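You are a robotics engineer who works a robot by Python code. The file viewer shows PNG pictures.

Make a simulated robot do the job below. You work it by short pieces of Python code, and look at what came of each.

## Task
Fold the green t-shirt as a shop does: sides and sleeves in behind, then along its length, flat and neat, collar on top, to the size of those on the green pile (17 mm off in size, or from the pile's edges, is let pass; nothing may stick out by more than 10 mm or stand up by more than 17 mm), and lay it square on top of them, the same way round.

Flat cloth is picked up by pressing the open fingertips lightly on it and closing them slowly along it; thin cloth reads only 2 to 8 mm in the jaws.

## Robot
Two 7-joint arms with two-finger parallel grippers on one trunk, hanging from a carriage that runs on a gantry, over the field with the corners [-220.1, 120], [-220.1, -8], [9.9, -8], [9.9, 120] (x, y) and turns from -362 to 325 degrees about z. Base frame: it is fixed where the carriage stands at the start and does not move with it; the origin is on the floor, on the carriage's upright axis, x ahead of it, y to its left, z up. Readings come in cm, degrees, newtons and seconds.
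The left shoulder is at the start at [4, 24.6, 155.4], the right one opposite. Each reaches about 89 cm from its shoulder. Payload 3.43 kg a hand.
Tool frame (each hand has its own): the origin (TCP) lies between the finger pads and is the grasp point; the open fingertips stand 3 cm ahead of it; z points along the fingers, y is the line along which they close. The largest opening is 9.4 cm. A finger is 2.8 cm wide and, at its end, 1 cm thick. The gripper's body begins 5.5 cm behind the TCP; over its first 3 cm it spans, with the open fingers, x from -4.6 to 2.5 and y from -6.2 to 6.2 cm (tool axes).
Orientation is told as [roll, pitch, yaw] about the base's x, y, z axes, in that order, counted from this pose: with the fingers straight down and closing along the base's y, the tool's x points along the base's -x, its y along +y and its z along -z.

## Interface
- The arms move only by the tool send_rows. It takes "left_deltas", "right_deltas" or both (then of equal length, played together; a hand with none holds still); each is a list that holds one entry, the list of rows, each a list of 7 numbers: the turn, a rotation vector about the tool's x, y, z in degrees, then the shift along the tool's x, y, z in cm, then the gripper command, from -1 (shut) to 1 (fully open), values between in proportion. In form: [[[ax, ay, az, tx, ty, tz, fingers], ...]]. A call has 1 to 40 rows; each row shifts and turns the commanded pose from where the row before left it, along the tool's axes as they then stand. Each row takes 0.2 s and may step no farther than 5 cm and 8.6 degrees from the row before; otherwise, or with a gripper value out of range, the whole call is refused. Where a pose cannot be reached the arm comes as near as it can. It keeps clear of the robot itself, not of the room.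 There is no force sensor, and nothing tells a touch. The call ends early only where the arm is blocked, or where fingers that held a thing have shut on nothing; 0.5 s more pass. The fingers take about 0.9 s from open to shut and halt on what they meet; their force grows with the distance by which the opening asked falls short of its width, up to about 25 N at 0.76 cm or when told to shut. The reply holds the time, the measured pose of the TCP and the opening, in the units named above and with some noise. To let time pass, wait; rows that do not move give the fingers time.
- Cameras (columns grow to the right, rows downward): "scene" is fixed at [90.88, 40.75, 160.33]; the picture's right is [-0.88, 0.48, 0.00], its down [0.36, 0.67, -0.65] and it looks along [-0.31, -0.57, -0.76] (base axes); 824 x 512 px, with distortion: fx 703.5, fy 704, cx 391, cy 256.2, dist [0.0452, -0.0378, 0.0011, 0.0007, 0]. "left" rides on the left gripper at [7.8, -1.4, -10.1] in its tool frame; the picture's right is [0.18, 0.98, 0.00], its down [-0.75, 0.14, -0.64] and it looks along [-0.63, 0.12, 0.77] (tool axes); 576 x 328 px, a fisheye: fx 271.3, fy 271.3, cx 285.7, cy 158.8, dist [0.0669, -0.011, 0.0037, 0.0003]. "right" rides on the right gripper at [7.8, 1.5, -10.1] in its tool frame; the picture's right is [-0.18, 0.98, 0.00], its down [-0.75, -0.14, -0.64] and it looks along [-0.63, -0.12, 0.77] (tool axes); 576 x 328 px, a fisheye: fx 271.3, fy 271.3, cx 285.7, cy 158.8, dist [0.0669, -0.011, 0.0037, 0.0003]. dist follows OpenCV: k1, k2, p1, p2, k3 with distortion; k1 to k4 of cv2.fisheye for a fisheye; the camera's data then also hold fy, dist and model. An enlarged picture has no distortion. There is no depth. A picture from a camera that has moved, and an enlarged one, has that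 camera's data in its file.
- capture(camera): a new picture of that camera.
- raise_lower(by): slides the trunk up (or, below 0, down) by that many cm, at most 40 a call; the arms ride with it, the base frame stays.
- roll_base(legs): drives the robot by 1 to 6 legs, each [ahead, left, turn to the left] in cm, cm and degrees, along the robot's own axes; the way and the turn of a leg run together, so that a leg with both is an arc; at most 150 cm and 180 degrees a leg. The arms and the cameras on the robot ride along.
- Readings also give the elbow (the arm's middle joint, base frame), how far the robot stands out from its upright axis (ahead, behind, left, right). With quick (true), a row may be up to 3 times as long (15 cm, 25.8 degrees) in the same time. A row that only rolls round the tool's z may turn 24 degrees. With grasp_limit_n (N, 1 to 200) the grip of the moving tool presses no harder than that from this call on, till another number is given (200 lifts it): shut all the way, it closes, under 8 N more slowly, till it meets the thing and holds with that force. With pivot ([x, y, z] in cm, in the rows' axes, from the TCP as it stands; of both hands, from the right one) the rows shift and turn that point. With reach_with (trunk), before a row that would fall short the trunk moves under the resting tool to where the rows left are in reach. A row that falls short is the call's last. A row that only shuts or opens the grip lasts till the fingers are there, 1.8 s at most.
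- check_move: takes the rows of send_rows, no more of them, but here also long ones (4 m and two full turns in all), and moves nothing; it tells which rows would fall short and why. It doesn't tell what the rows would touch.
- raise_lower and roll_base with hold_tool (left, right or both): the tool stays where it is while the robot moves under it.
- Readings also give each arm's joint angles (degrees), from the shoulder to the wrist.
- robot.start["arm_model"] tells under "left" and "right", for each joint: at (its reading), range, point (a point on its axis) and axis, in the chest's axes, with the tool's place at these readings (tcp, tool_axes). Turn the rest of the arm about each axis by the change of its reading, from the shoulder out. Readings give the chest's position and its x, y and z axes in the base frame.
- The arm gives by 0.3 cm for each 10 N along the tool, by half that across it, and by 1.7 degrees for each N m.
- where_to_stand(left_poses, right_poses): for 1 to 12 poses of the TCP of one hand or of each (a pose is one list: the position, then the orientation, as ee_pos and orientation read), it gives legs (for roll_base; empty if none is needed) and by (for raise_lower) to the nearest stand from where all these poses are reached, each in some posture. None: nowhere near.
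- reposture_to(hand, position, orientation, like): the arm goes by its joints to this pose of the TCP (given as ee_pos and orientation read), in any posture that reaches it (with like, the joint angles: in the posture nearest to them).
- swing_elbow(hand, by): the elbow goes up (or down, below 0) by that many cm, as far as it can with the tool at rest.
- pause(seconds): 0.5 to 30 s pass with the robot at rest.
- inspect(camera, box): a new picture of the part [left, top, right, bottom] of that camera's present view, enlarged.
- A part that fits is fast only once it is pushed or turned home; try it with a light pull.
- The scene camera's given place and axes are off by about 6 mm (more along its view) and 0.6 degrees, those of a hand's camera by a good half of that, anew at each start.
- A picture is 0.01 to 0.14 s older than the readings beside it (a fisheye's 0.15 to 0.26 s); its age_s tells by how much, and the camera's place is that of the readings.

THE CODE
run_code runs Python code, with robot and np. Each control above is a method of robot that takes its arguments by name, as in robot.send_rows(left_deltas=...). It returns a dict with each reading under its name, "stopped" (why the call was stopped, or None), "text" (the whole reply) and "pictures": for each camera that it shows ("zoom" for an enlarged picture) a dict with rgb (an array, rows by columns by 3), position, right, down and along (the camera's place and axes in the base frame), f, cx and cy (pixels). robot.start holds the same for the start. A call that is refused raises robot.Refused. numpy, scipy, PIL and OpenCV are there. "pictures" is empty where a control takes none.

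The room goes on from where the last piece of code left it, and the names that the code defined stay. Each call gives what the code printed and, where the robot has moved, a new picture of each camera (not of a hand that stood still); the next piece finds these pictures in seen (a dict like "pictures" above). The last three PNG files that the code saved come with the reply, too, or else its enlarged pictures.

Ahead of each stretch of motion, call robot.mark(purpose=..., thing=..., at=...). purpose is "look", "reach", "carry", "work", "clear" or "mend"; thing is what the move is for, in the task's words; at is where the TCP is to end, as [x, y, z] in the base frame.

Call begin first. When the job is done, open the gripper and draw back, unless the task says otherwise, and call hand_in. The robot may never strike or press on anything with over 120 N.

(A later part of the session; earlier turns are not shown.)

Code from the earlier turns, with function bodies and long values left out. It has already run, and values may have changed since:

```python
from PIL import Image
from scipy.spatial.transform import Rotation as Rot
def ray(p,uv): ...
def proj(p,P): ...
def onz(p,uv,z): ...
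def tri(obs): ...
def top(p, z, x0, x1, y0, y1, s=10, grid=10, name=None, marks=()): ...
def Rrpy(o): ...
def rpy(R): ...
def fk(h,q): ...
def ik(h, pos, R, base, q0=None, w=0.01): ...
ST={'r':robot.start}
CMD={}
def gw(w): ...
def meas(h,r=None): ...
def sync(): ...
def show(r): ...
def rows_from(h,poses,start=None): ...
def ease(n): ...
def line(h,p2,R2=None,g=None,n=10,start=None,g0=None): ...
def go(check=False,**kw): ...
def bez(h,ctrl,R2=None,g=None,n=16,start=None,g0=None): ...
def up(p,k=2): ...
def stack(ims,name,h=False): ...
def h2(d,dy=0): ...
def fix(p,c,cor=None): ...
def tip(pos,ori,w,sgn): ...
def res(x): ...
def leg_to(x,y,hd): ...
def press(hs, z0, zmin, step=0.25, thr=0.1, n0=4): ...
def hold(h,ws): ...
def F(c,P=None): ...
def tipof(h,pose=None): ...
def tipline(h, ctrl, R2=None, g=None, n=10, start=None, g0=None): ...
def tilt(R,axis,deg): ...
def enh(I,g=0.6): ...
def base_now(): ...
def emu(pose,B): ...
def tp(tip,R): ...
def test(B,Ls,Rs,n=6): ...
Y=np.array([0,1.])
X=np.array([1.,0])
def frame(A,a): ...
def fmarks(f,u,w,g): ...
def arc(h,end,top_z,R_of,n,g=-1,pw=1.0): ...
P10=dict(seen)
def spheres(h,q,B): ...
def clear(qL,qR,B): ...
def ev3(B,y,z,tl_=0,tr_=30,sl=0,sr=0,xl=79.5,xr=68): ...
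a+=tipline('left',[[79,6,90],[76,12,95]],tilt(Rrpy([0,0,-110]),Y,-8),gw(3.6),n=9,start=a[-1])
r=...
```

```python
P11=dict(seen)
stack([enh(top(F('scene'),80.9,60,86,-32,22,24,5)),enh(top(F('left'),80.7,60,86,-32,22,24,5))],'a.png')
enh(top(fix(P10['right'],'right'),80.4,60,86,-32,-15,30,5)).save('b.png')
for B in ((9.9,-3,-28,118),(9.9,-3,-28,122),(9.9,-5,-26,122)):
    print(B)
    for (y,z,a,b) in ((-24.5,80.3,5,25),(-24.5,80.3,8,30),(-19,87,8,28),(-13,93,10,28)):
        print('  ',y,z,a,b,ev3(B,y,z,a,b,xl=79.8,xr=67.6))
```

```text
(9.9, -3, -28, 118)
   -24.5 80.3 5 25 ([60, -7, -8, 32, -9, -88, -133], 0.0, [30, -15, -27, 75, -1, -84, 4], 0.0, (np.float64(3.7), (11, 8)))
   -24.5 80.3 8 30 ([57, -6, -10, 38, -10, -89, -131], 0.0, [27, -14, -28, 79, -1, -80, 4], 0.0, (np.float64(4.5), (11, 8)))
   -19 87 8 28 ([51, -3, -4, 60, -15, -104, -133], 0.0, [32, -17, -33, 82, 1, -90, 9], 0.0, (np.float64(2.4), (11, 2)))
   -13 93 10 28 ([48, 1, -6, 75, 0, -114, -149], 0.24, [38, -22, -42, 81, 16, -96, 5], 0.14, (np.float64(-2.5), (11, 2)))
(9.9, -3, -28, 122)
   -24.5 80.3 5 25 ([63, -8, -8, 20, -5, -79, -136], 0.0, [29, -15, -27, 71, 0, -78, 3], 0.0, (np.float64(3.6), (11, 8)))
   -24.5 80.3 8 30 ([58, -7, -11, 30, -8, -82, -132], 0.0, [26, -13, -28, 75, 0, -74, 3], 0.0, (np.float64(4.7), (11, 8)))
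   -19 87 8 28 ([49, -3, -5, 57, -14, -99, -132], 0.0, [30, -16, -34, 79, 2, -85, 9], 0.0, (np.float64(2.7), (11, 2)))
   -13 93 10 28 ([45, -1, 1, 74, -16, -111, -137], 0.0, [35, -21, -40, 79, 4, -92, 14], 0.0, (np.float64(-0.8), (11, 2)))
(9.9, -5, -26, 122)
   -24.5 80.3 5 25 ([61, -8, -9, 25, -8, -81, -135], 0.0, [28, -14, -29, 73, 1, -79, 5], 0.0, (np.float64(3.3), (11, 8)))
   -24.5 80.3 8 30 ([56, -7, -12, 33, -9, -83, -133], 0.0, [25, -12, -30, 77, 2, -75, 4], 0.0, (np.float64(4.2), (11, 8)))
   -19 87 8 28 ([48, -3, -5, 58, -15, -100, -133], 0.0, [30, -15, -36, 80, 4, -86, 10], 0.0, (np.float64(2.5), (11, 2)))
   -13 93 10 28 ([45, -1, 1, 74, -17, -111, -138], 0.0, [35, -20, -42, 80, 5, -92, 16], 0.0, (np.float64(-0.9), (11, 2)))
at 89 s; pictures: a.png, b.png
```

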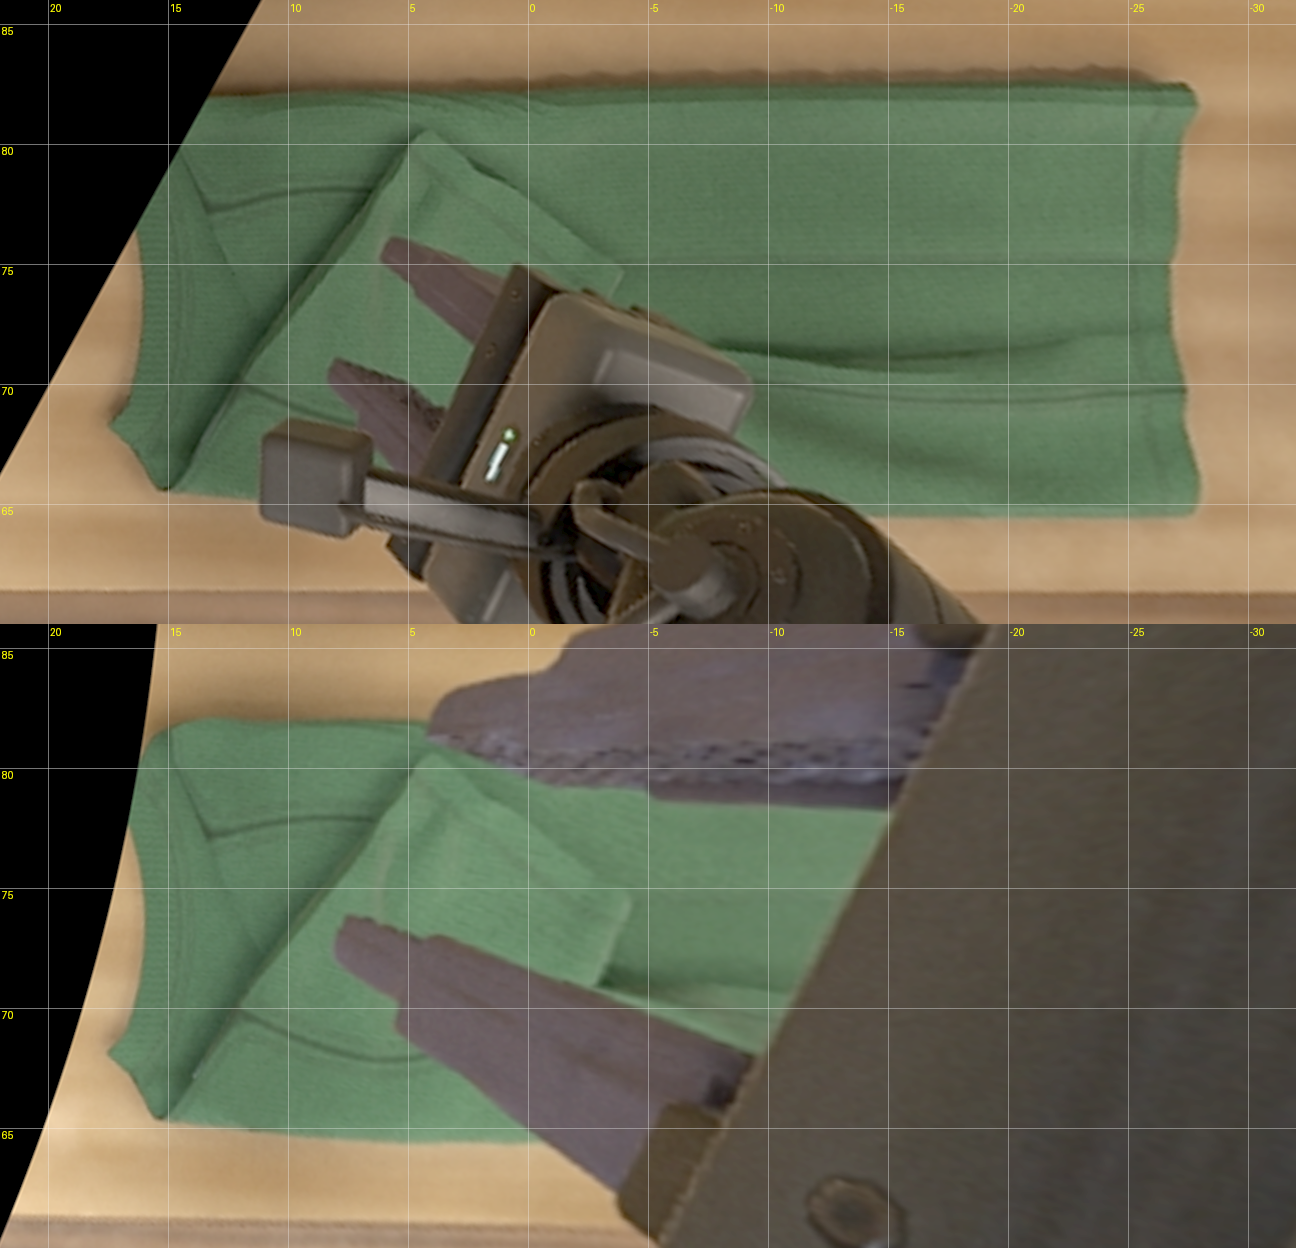

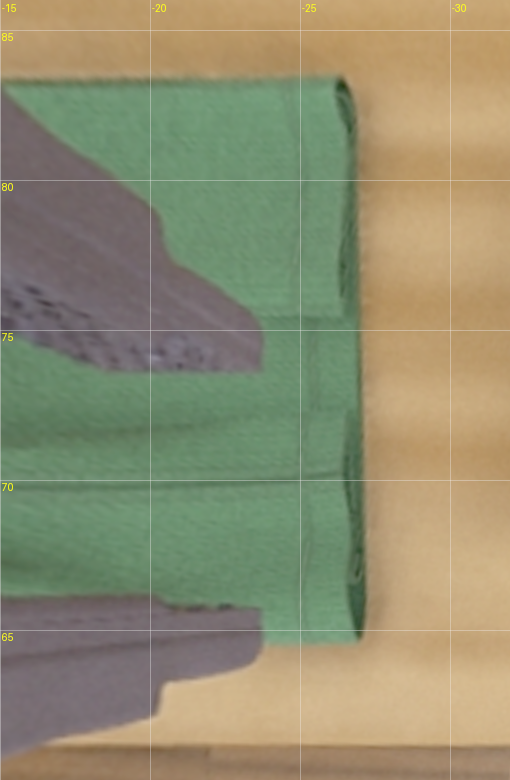

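```python
robot.mark(purpose='reach',thing='green t-shirt hem',at=[79.5,-24.4,83.5])
r=robot.roll_base(legs=[leg_to(10.2,-3.0,-28)]); show(r); sync()
R3={'left':tilt(Rrpy([0,0,-179.9]),Y,-7),'right':tilt(Rrpy([0,0,0]),Y,-27)}
G3={'left':np.array([79.9,-24.4]),'right':np.array([68.6,-24.4])}
PL={'left':tipline('left',[[*G3['left'],93.5]],R3['left'],gw(3.6),n=14),'right':tipline('right',[[*G3['right'],93.5]],R3['right'],gw(3.6),n=14)}
def trace(PL,B=None):
    B=B or base_now(); q={h:np.array(ST['r'][h+'_joint angles']) for h in ('left','right')}; o=[]
    n=max(len(v) for v in PL.values())
    for i in range(n):
        e=0
        for h in PL:
            s=ik(h,PL[h][i][0],PL[h][i][1],B,q0=q[h]); q[h]=s[0]; e=max(e,s[1])
        o.append((float(clear(q['left'],q['right'],B)[0]),e))
    print(o); print(q); return q
trace(PL); r=go(check=True,**PL)
```

```text
t 90.1 stopped None chest [9.95, -3.11, 131.55] base [9.73, -3.61, -27.8]
  left [78.46, -7.15, 98.0] [7.5, 2.8, -129.6] w 3.51 q [39.1, -3.3, 20.0, 73.3, -50.8, -108.3, -68.6]
  right [57.74, -42.2, 95.03] [0.0, 0.2, 70.1] w 3.99 q [36.4, -10.3, 0.0, 69.7, -27.7, -108.5, -65.3]
[(29.0, 0), (27.1, 0), (24.8, 0), (23.2, 0), (20.3, 0), (18.1, 0), (15.6, 0), (12.2, 0), (10.4, 0), (8.7, 0), (7.6, 0), (6.3, 0), (6.2, 0), (5.4, 0)]
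{'left': array([  66.,   -4.,  -13.,   22.,  -37.,  -80., -106.]), 'right': array([ 30., -17., -27.,  74.,  13., -81., -10.])}
every row is in reach
at 90 s; pictures: scene, right, left
```

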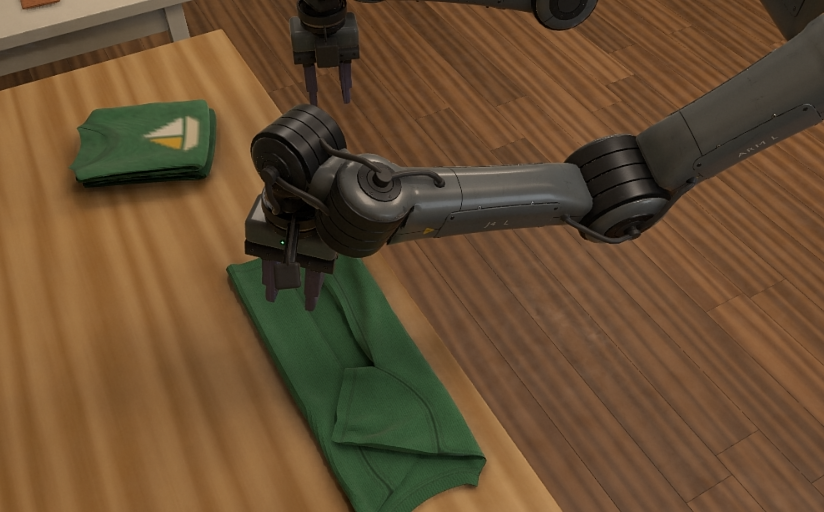

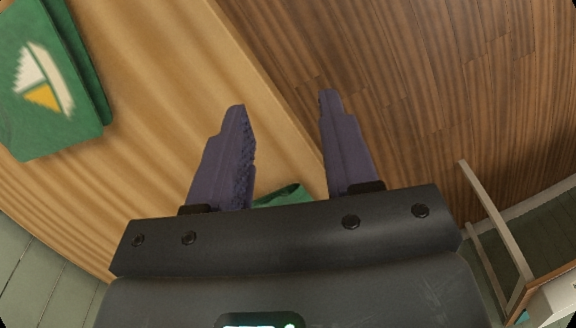

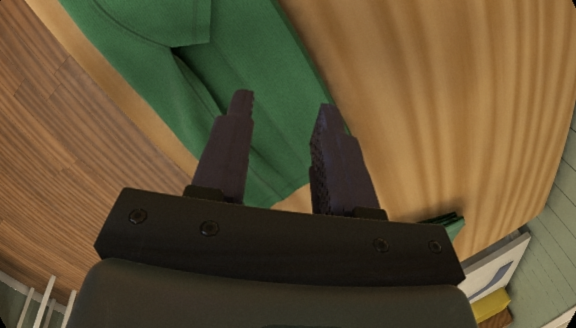

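```python
P12=dict(seen)
r=go(**PL)
P13={c:robot.capture(camera=c)['pictures'][c] for c in ('left','right')}
if not r['stopped']:
    r=robot.raise_lower(by=-10); show(r); sync()
```

```text
t 93.8 stopped None chest [9.93, -3.11, 131.55] base [9.73, -3.61, -27.9]
  left [79.48, -24.42, 96.43] [-0.2, 6.9, 179.9] w 3.51 q [67.0, -4.0, -13.7, 20.2, -38.0, -79.0, -104.9]
  right [67.24, -24.45, 96.14] [-0.2, -26.9, 0.2] w 3.69 q [31.0, -14.2, -26.8, 74.0, -7.2, -80.8, 10.1]
  err left [-0.05 -0.02 -0.05]
  err right [ 0.   -0.05 -0.03]
t 95.6 stopped None chest [9.97, -3.13, 121.53] base [9.73, -3.61, -27.9]
  left [79.62, -24.39, 86.56] [-0.1, 7.0, -180.0] w 3.51 q [66.9, -3.9, -13.5, 20.5, -38.0, -79.3, -104.9]
  right [67.28, -24.45, 86.34] [-0.2, -26.9, 0.2] w 3.69 q [30.9, -14.4, -26.7, 74.3, -6.2, -81.1, 9.0]
at 96 s; pictures: scene, right, left
```

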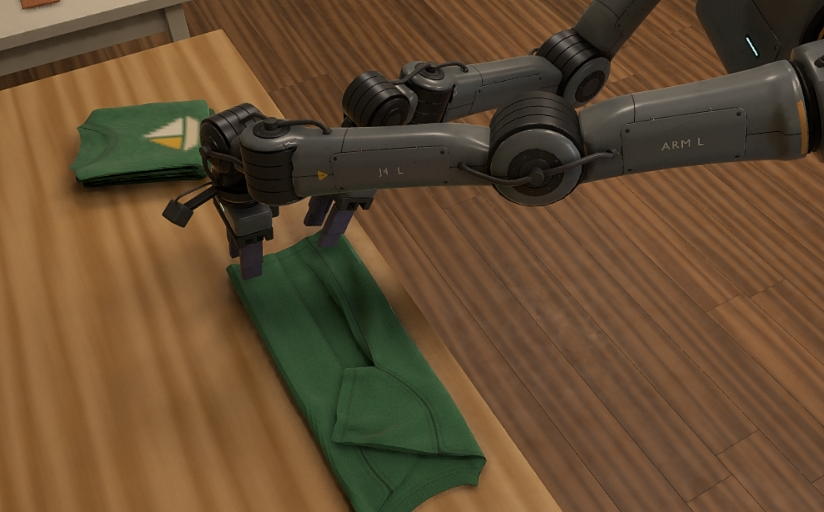

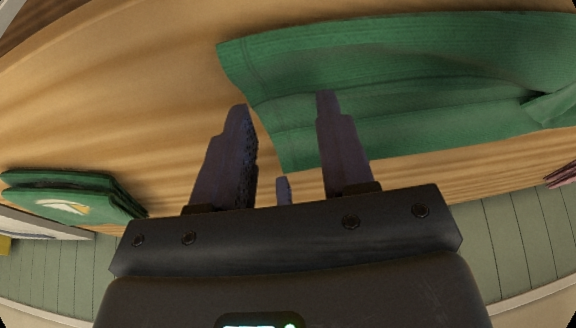

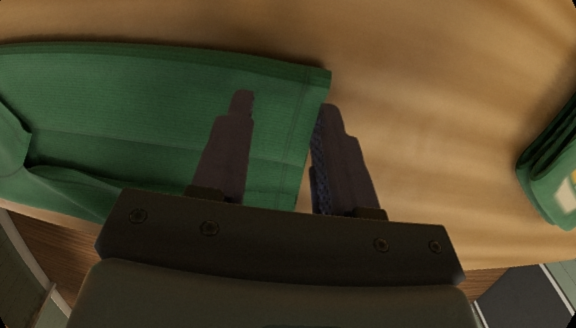

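```python
P14=dict(seen)
def fm2(c,g): return [np.array(c)+[a,b] for a in (-1,1) for b in (-g/2-1,-g/2,g/2,g/2+1)]
stack([enh(top(F('left'),80.8,62,86,-31,-15,30,2,marks=fm2(G3['left'],3.5))),enh(top(F('right'),80.8,62,86,-31,-15,30,2,marks=fm2(G3['right'],3.7)))],'a.png',True)
r=robot.inspect(camera='right',box=[0,140,170,250]);i1=enh(Image.fromarray(r['pictures']['zoom']['rgb']));i1.save('b.png')
```

```text
at 96 s; pictures: a.png, b.png
```

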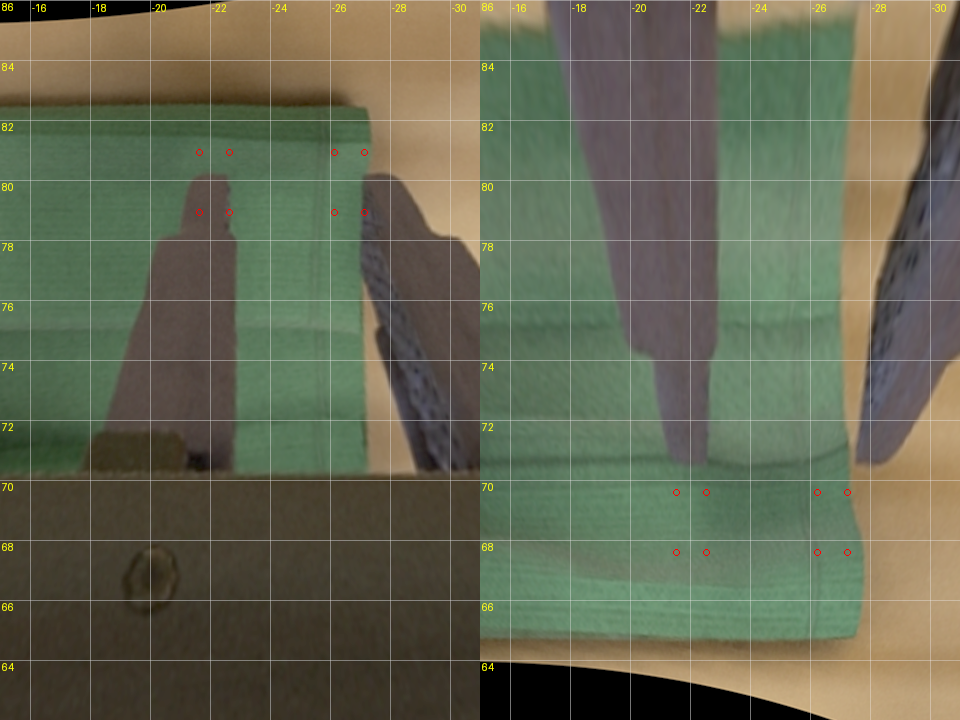

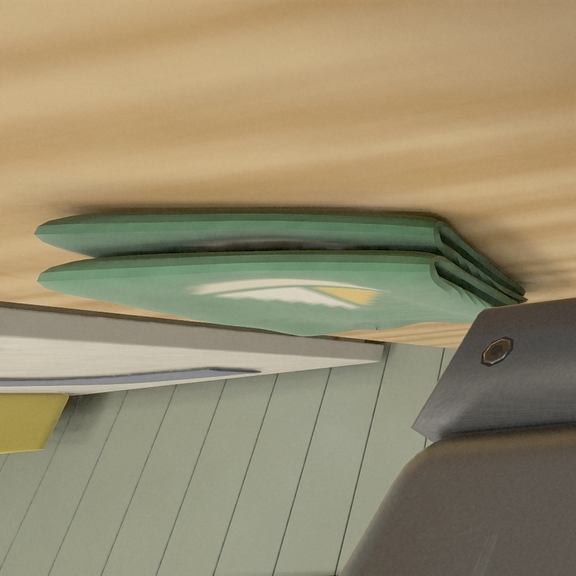

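```python
G3={'left':np.array([79.9,-24.25]),'right':np.array([68.6,-24.25])}
PL={'left':tipline('left',[[*G3['left'],80.45]],R3['left'],n=6),'right':tipline('right',[[*G3['right'],80.7]],R3['right'],n=6)}
robot.mark(purpose='reach',thing='green t-shirt hem',at=[float(v) for v in PL['left'][-1][0]])
r=go(**PL)
```

```text
t 97.3 stopped None chest [10.0, -3.13, 121.54] base [9.73, -3.61, -27.9]
  left [79.55, -24.37, 83.57] [0.0, 7.0, -180.0] w 3.51 q [66.6, -4.7, -15.5, 16.2, -31.2, -74.5, -110.5]
  right [67.33, -24.23, 83.7] [0.2, -27.4, 0.1] w 3.54 q [29.8, -13.8, -27.5, 71.9, -5.8, -76.9, 9.2]
  err left [ 0.02 -0.12  0.14]
  err right [0.09 0.02 0.33]
at 97 s; pictures: scene, right, left
```

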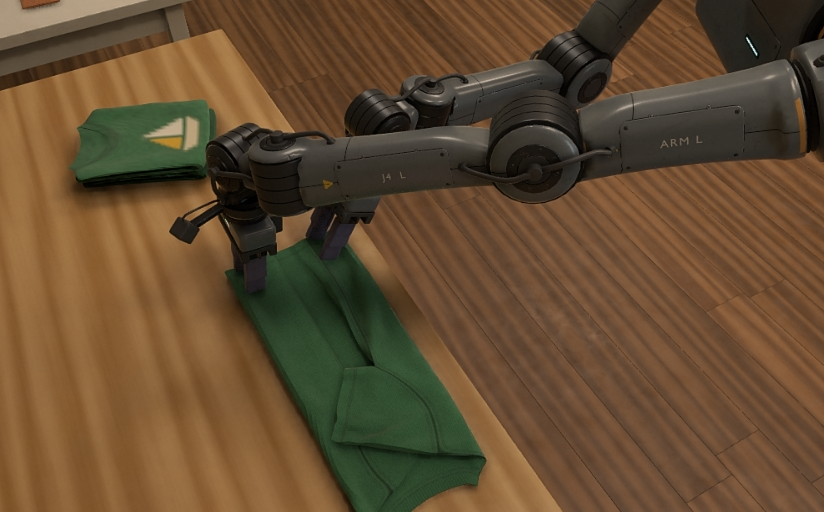

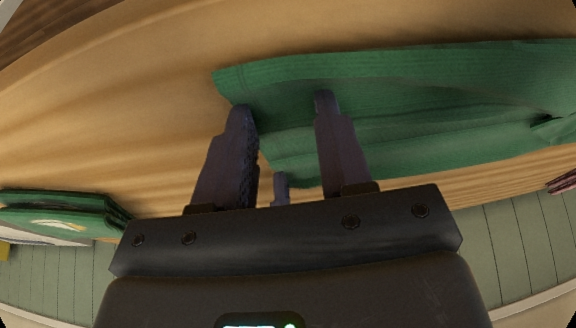

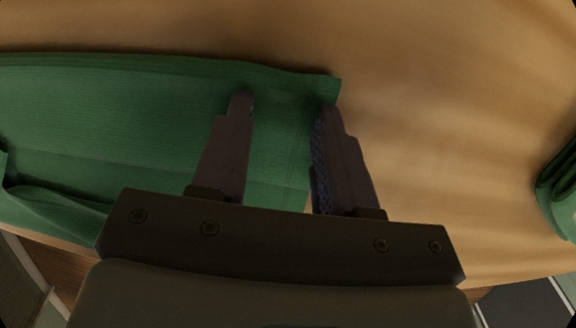

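```python
PL={}
for h,dz in (('left',-0.1),('right',0.08)):
    p,R=CMD[h]; p=p+[0,0,dz]
    PL[h]=[(p,R,gw(w)) for w in (3.6,3.1,2.65,2.2,1.75,1.3,0,0)]
r=go(**PL)
robot.mark(purpose='work',thing='green t-shirt hem',at=[79.5,-22.0,87.5])
r=go(**{h:tipline(h,[tipof(h)+[0,1.5,3.6]],n=4) for h in ('left','right')})
```

```text
t 105.1 stopped None chest [10.02, -3.13, 121.53] base [9.73, -3.61, -27.9]
  left [79.63, -24.43, 83.6] [0.0, 7.0, -180.0] w 0.84 q [66.9, -4.9, -15.4, 15.4, -30.4, -74.3, -111.2]
  right [67.34, -24.2, 83.72] [0.4, -27.6, -0.1] w 0.66 q [29.6, -13.9, -27.4, 72.1, -5.8, -76.8, 9.2]
  err left [ 0.1  -0.18  0.27]
  err right [0.1  0.05 0.27]
t 106.5 stopped None chest [9.93, -3.11, 121.53] base [9.73, -3.61, -27.9]
  left [79.39, -22.78, 86.88] [0.0, 6.9, -179.9] w 0.72 q [64.3, -1.8, -11.8, 26.4, -47.4, -82.1, -97.5]
  right [67.19, -22.76, 86.95] [0.4, -27.3, -0.1] w 0.48 q [30.7, -15.2, -28.3, 75.1, -5.2, -81.6, 10.0]
  err left [-0.14 -0.03 -0.05]
  err right [-0.05 -0.01 -0.1 ]
at 107 s; pictures: scene, right, left
```

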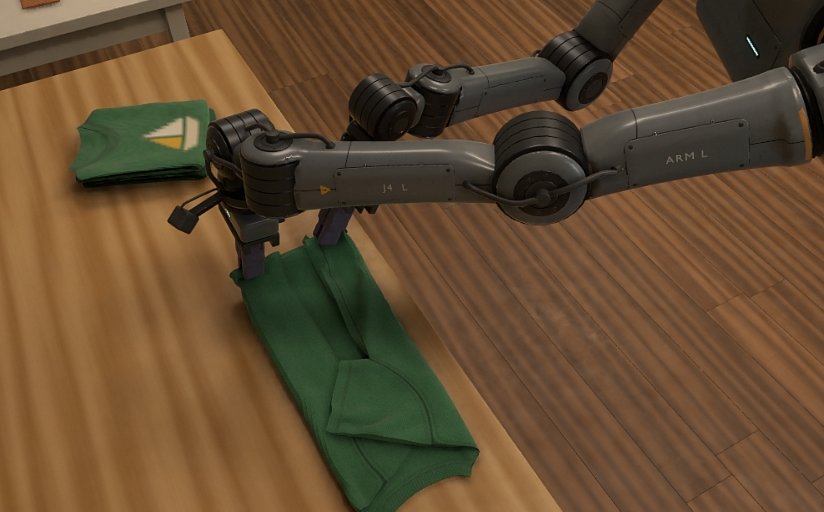

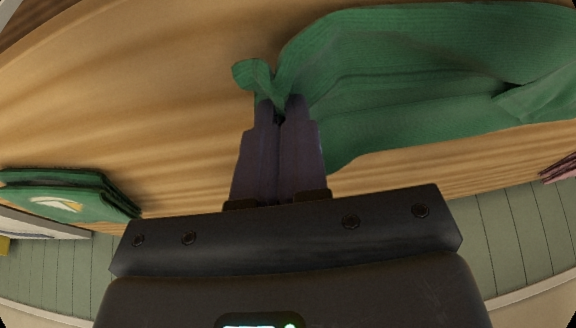

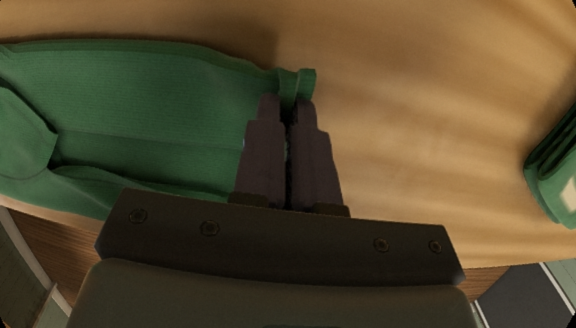

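```python
P15=dict(seen)
r=robot.inspect(camera='right',box=[215,20,355,140]);i1=enh(Image.fromarray(r['pictures']['zoom']['rgb']))
r=robot.inspect(camera='left',box=[215,25,355,140]);i2=enh(Image.fromarray(r['pictures']['zoom']['rgb']));stack([i1,i2],'a.png',True)
r=robot.inspect(camera='scene',box=[215,200,395,330]);enh(Image.fromarray(r['pictures']['zoom']['rgb'])).save('b.png')
enh(top(F('scene'),80.6,60,86,-32,22,24,5)).save('c.png')
```

```text
at 107 s; pictures: a.png, b.png, c.png
```

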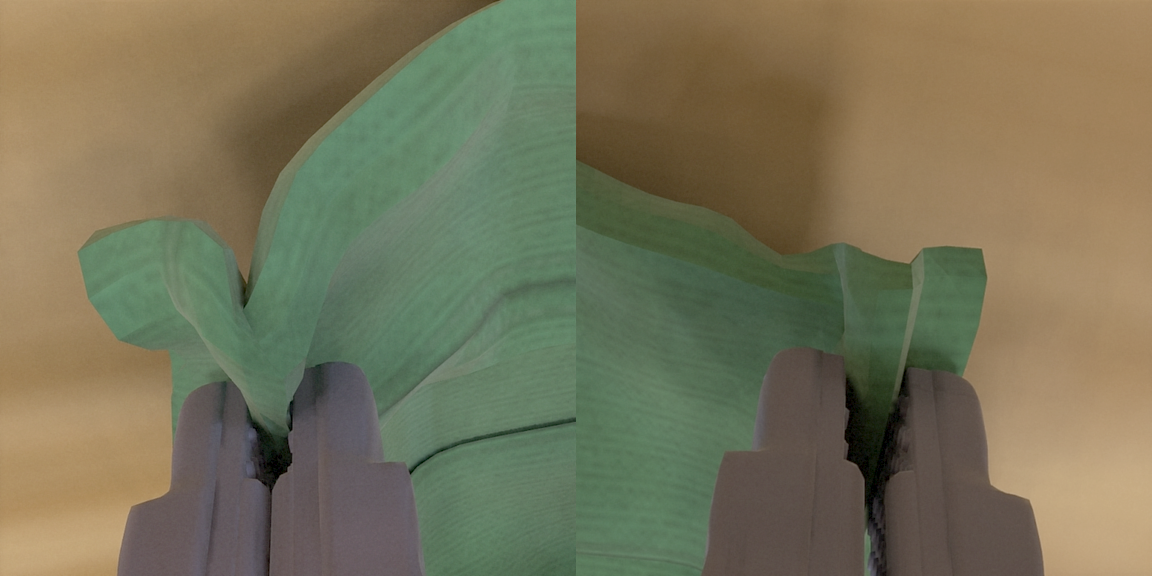

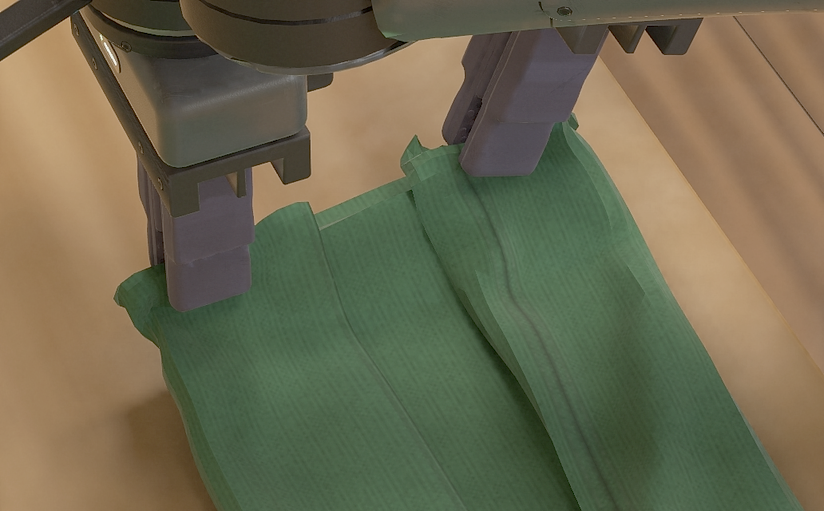

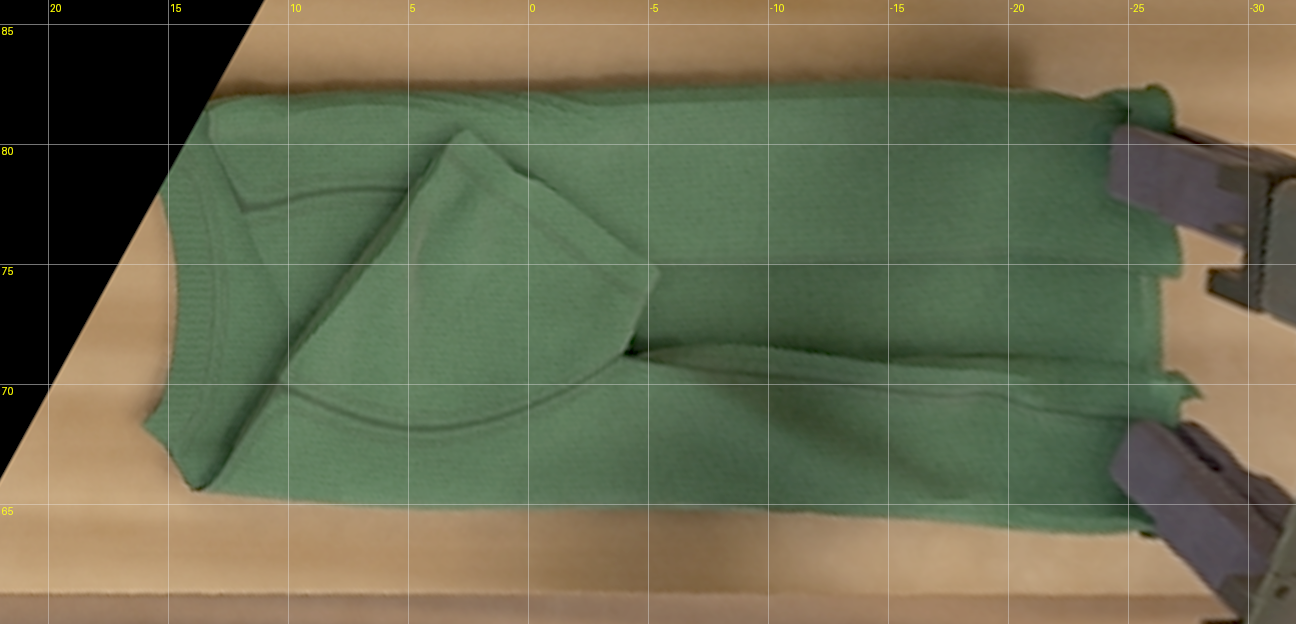

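```python
b=base_now()
RA={'left':tilt(tilt(Rrpy([0,0,-179.9]),Y,-7),X,-8),'right':tilt(Rrpy([0,0,0]),Y,-28)}
TA={'left':[79.9,-16.5,90.8],'right':[68.9,-16.5,91.2]}
PA={h:tipline(h,[TA[h]],RA[h],n=8) for h in TA}
print('wrist y',[(PA[h][-1][0]-19*PA[h][-1][1][:,2]).round(1) for h in TA])
q=trace(PA)
RB={'left':tilt(tilt(Rrpy([0,0,-179.9]),Y,-4),X,-16),'right':tilt(Rrpy([0,0,0]),Y,-28)}
ride=19.0
TB={'left':[79.8,9-ride,83.3],'right':[69.2,9-ride,83.7]}
PB={h:tipline(h,[TB[h]],RB[h],n=8,start=PA[h][-1]) for h in TB}
q=trace({h:PA[h]+PB[h] for h in PA})
r=go(check=True,**{h:PA[h]+PB[h] for h in PA})
```

```text
wrist y [array([ 77.2, -13.5, 112.4]), array([ 58.6, -16.5, 110.6])]
[(5.9, 0), (5.3, 0), (5.5, 0), (5.4, 0), (5.9, 0), (5.0, 0), (5.1, 0), (3.9, 0)]
{'left': array([  58.,   -5.,   25.,   48.,  -81., -109.,  -84.]), 'right': array([ 35., -20., -35.,  77.,  -2., -89.,  14.])}
[(5.9, 0), (5.3, 0), (5.5, 0), (5.4, 0), (5.9, 0), (5.0, 0), (5.1, 0), (3.9, 0), (4.0, 0), (3.9, 0), (4.6, 0), (4.3, 0), (4.0, 0), (4.7, 0), (5.2, 0), (4.3, 0)]
{'left': array([  48.,   -1.,   34.,   54.,  -83., -100.,  -94.]), 'right': array([ 34., -22., -44.,  66.,   1., -78.,  21.])}
every row is in reach
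at 107 s; pictures: scene
```

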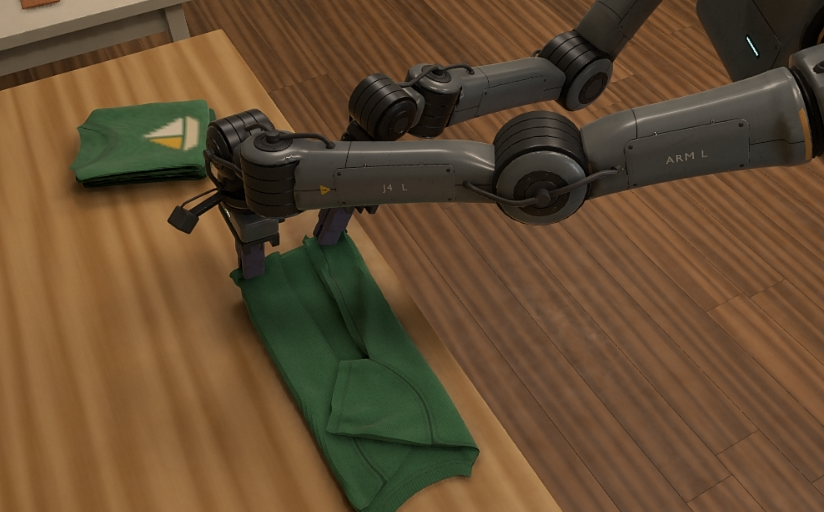

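```python
robot.mark(purpose='work',thing='green t-shirt hem',at=[79.5,9.0,86.3])
r=go(**PA)
if not r['stopped']:
    c=ST['r']['chest position']; hd=ST['r']['robot x, y, heading'][2]
    r=robot.roll_base(legs=[leg_to(c[0],c[1]+19,hd)]); show(r); sync()
```

```text
t 111.4 stopped None chest [9.94, -3.1, 121.58] base [9.73, -3.61, -27.9]
  left [79.37, -16.1, 93.62] [8.0, 7.0, -179.0] w 0.72 q [55.5, -6.4, 23.8, 52.9, -72.8, -108.3, -92.2]
  right [67.4, -16.48, 93.74] [0.3, -28.2, -0.2] w 0.48 q [82.5, -5.4, -85.9, 66.1, -68.6, -27.0, 126.5]
  err left [-0.16 -0.01 -0.13]
  err right [-0.09  0.02 -0.11]
t 113.3 stopped None chest [9.77, 16.16, 121.57] base [9.63, 16.19, -28.3]
  left [79.16, 2.93, 93.6] [7.9, 7.0, -179.2] w 0.72 q [55.5, -6.4, 23.8, 52.9, -72.8, -108.3, -92.2]
  right [67.18, 2.6, 93.73] [0.3, -28.2, -0.4] w 0.48 q [82.5, -5.4, -85.8, 66.1, -68.6, -27.0, 126.5]
at 113 s; pictures: scene, right, left
```

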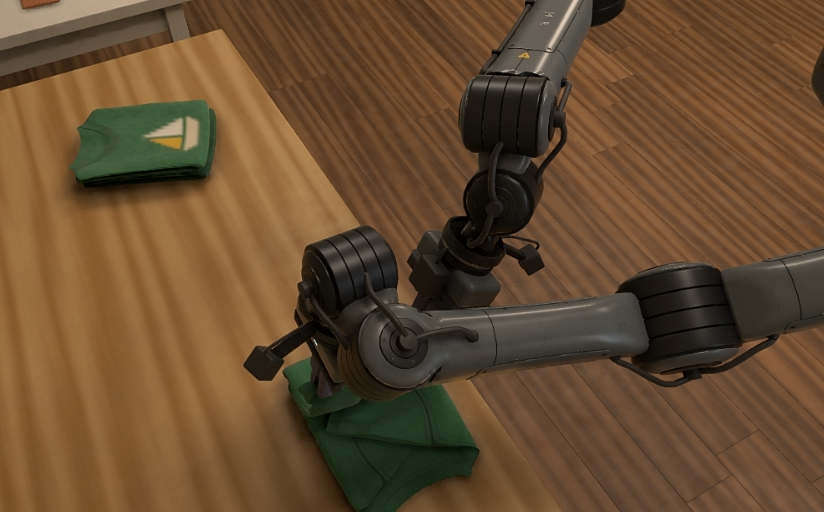

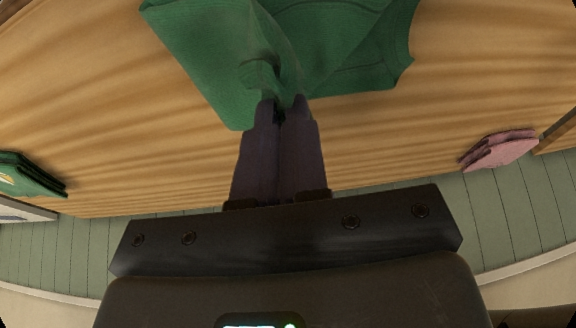

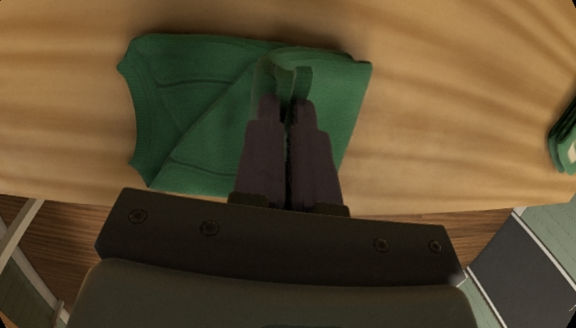

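```python
P16=dict(seen)
stack([enh(top(F('left'),80.9,60,86,-12,20,24,2)),enh(top(F('scene'),80.9,60,86,-12,20,24,2))],'a.png',True)
TB={'left':[79.9,8.6,83.5],'right':[69.3,8.6,83.9]}
PB={h:tipline(h,[TB[h]],RB[h],n=9) for h in TB}
q=trace(PB); r=go(check=True,**PB)
```

```text
[(4.2, 0), (3.7, 0), (3.6, 0), (4.0, 0), (4.6, 0), (4.0, 0), (4.3, 0), (4.6, 0), (5.2, 0)]
{'left': array([ 48.,  -1.,  33.,  55., -79., -99., -97.]), 'right': array([ 77., -16., -92.,  53., -60., -28., 123.])}
every row is in reach
at 113 s; pictures: scene, a.png
```

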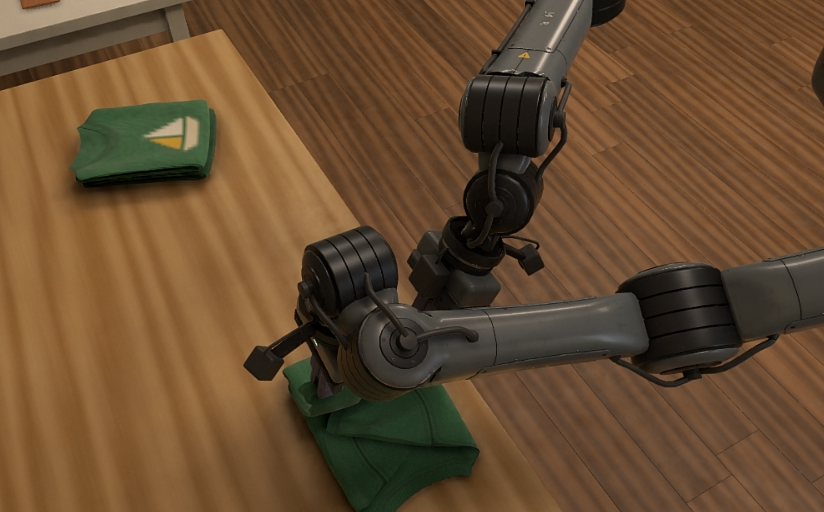

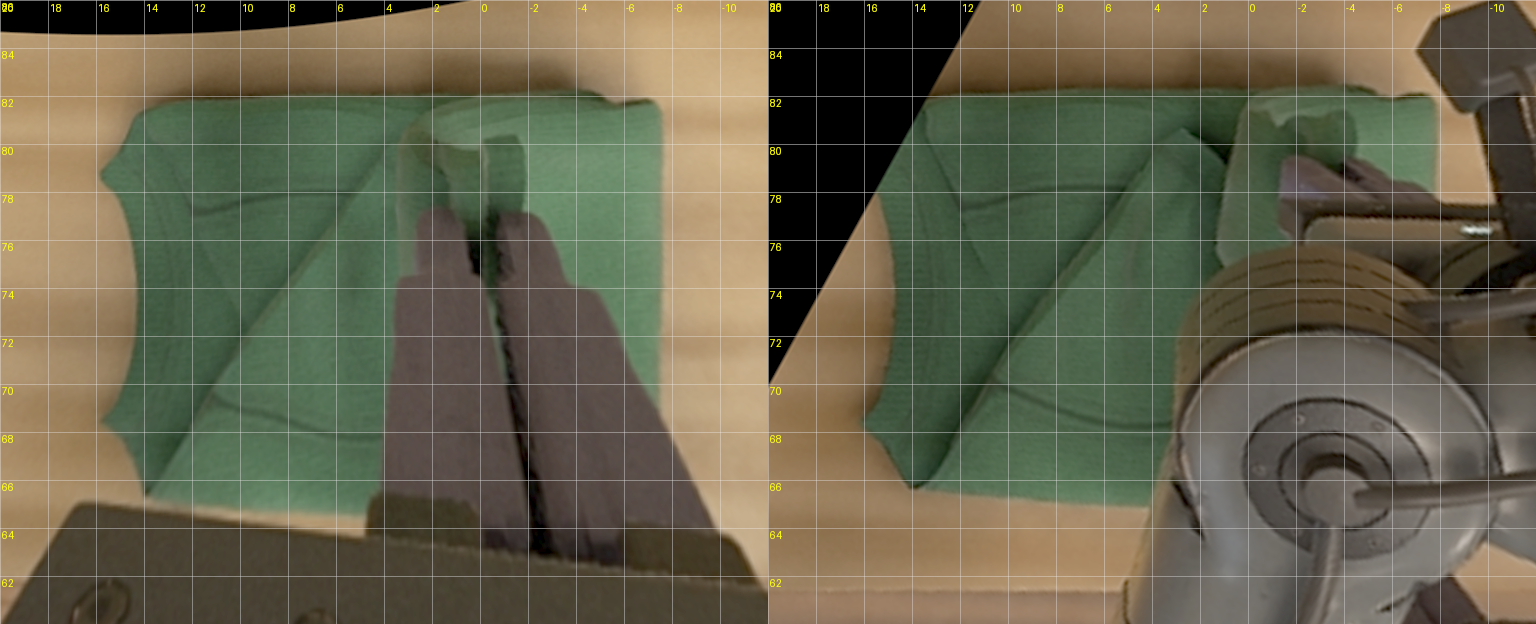

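```python
r=go(**PB)
```

```text
t 115.6 stopped None chest [9.79, 16.15, 121.6] base [9.63, 16.23, -28.3]
  left [79.75, 9.38, 86.36] [15.8, 3.7, -178.7] w 0.69 q [46.4, -2.5, 32.2, 57.9, -70.7, -99.5, -104.4]
  right [67.93, 8.53, 86.62] [0.3, -28.2, -0.4] w 0.48 q [76.0, -15.4, -91.1, 54.1, -59.8, -29.4, 122.4]
  err left [ 0.06 -0.04 -0.02]
  err right [ 0.04 -0.07  0.07]
at 116 s; pictures: scene, right, left
```

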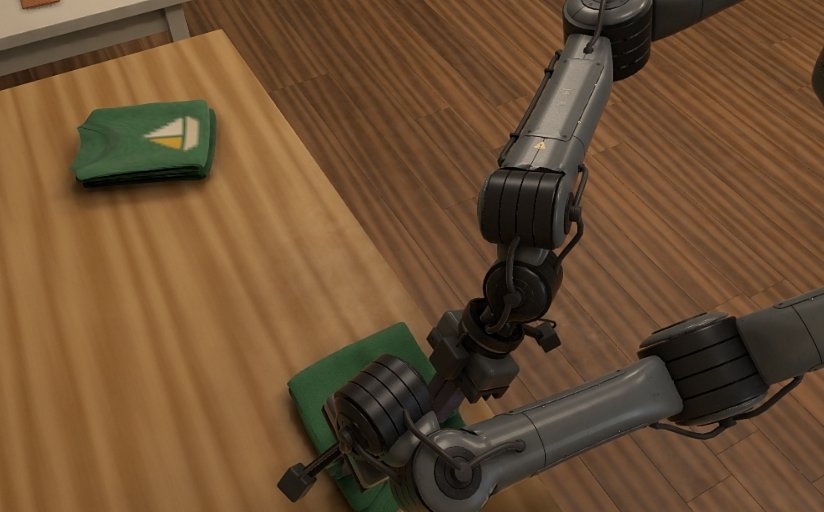

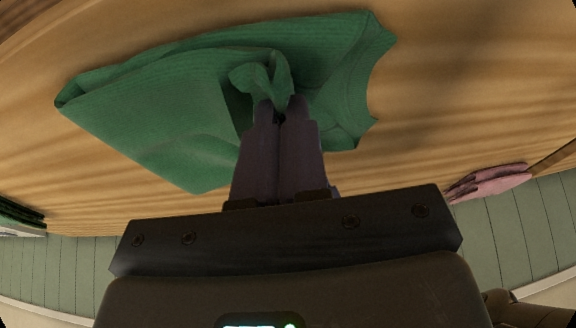

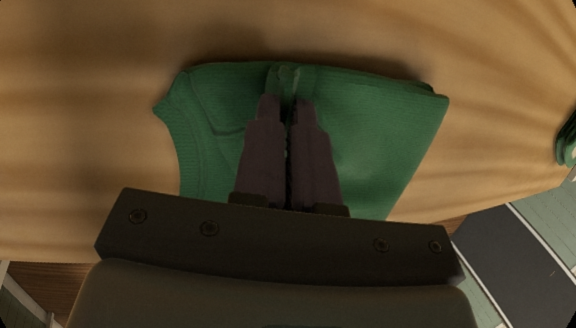

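```python
P17=dict(seen)
stack([enh(top(F('left'),81.0,60,86,-10,19,20,2)),enh(top(F('scene'),81.0,60,86,-10,19,20,2)),enh(top(F('right'),81.0,60,86,-10,19,20,2))],'a.png',True)
r=robot.inspect(camera='right',box=[190,0,400,150]);i1=enh(Image.fromarray(r['pictures']['zoom']['rgb']))
r=robot.inspect(camera='left',box=[200,30,370,150]);i2=enh(Image.fromarray(r['pictures']['zoom']['rgb']));stack([i1,i2],'b.png',True)
print(tri([(F('left'),(449,98)),(F('scene'),(288,383))]),tri([(F('right'),(53,100)),(F('scene'),(402,322))]))
```

```text
(array([82.45, -3.83, 83.82]), [0.0, 0.0]) (array([64.78, -6.29, 81.75]), [0.13, 0.13])
at 116 s; pictures: a.png, b.png
```

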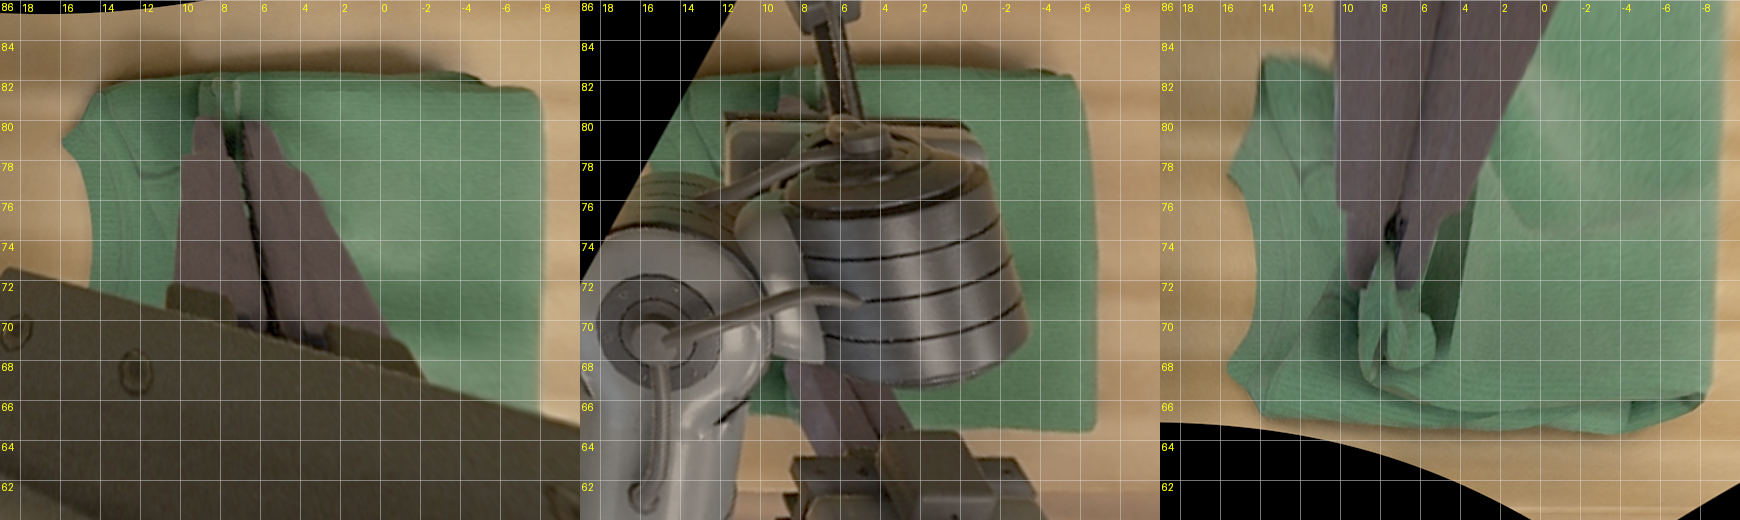

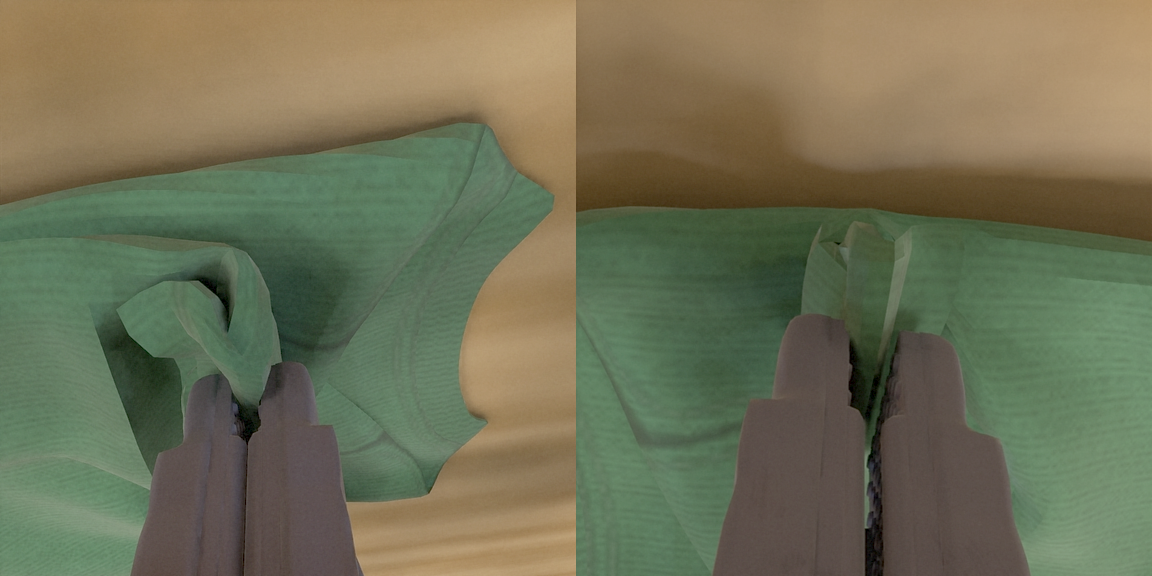

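```python
r=robot.inspect(camera='right',box=[150,40,300,200]);i1=enh(Image.fromarray(r['pictures']['zoom']['rgb']),0.5)
r=robot.inspect(camera='left',box=[290,60,450,220]);i2=enh(Image.fromarray(r['pictures']['zoom']['rgb']),0.5);stack([i1,i2],'a.png',True)
r=robot.inspect(camera='scene',box=[280,310,480,460]);enh(Image.fromarray(r['pictures']['zoom']['rgb']),0.5).save('b.png')
enh(up(P16['right'],5).crop((170*5,0,370*5,150*5)),0.5).save('c.png')
```

```text
at 116 s; pictures: a.png, b.png, c.png
```

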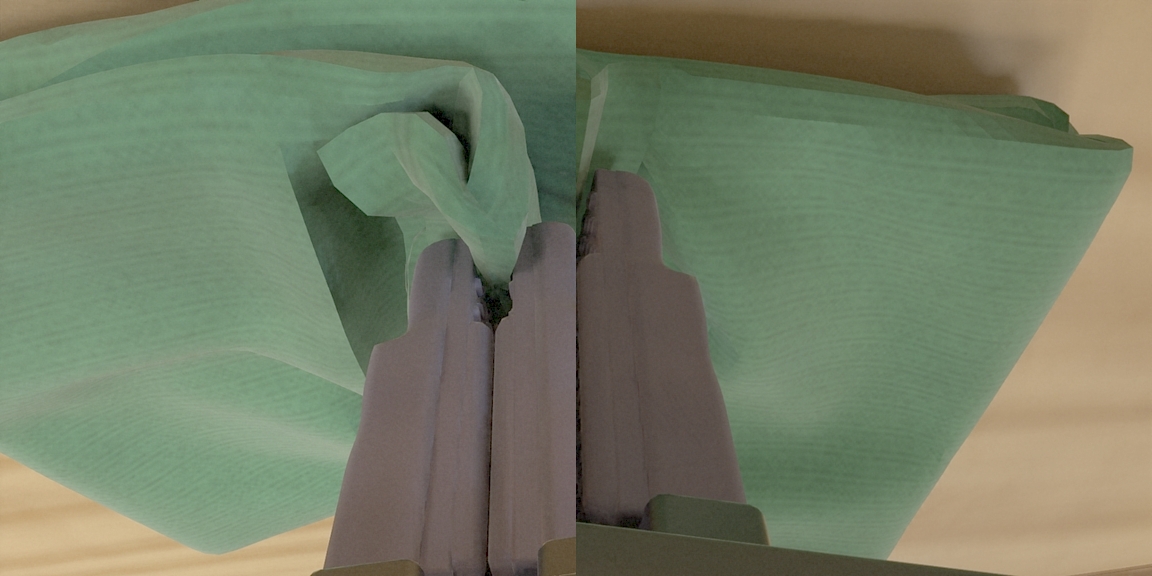

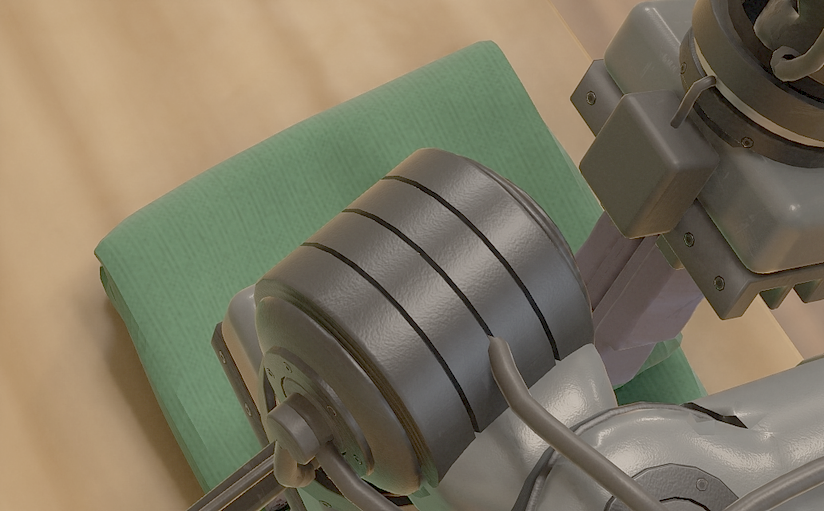

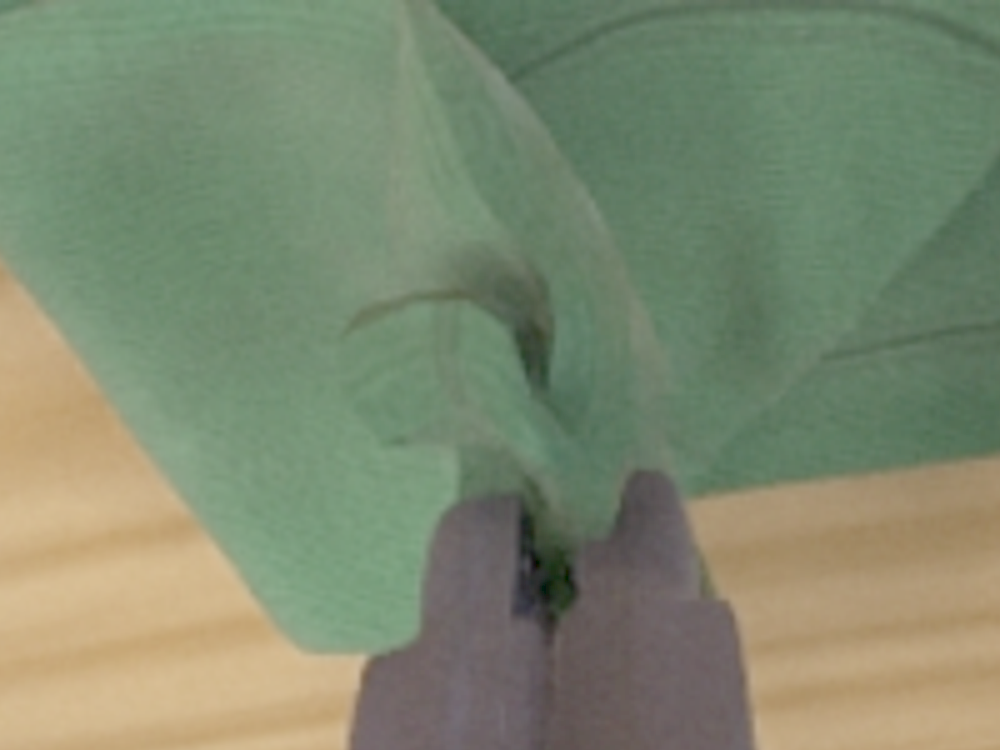

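```python
PL={}
for h,t in (('left',[79.9,9.7,82.9]),('right',[69.3,9.9,83.3])):
    a=tipline(h,[t],n=4); p,R,_=a[-1]
    a+=[(p+[0,0.4,0],R,gw(1.5)),(p+[0,0.8,0],R,gw(2.1)),(p+[0,1.1,0],R,gw(2.6)),(p+[0,1.2,0],R,gw(2.6))]
    PL[h]=a
r=go(check=True,**PL)
if 'every' in r['text']: r=go(**PL)
```

```text
every row is in reach
t 117.6 stopped None chest [9.79, 16.17, 121.56] base [9.63, 16.23, -28.3]
  left [79.7, 11.73, 85.78] [16.1, 3.6, -178.7] w 2.61 q [44.8, -3.4, 36.7, 61.4, -69.3, -101.9, -109.8]
  right [67.95, 11.05, 85.98] [-0.2, -27.9, -0.1] w 2.61 q [75.1, -19.8, -91.5, 49.4, -59.5, -29.9, 121.8]
  err left [0.01 0.01 0.  ]
  err right [ 0.06 -0.05  0.03]
at 118 s; pictures: scene, right, left
```

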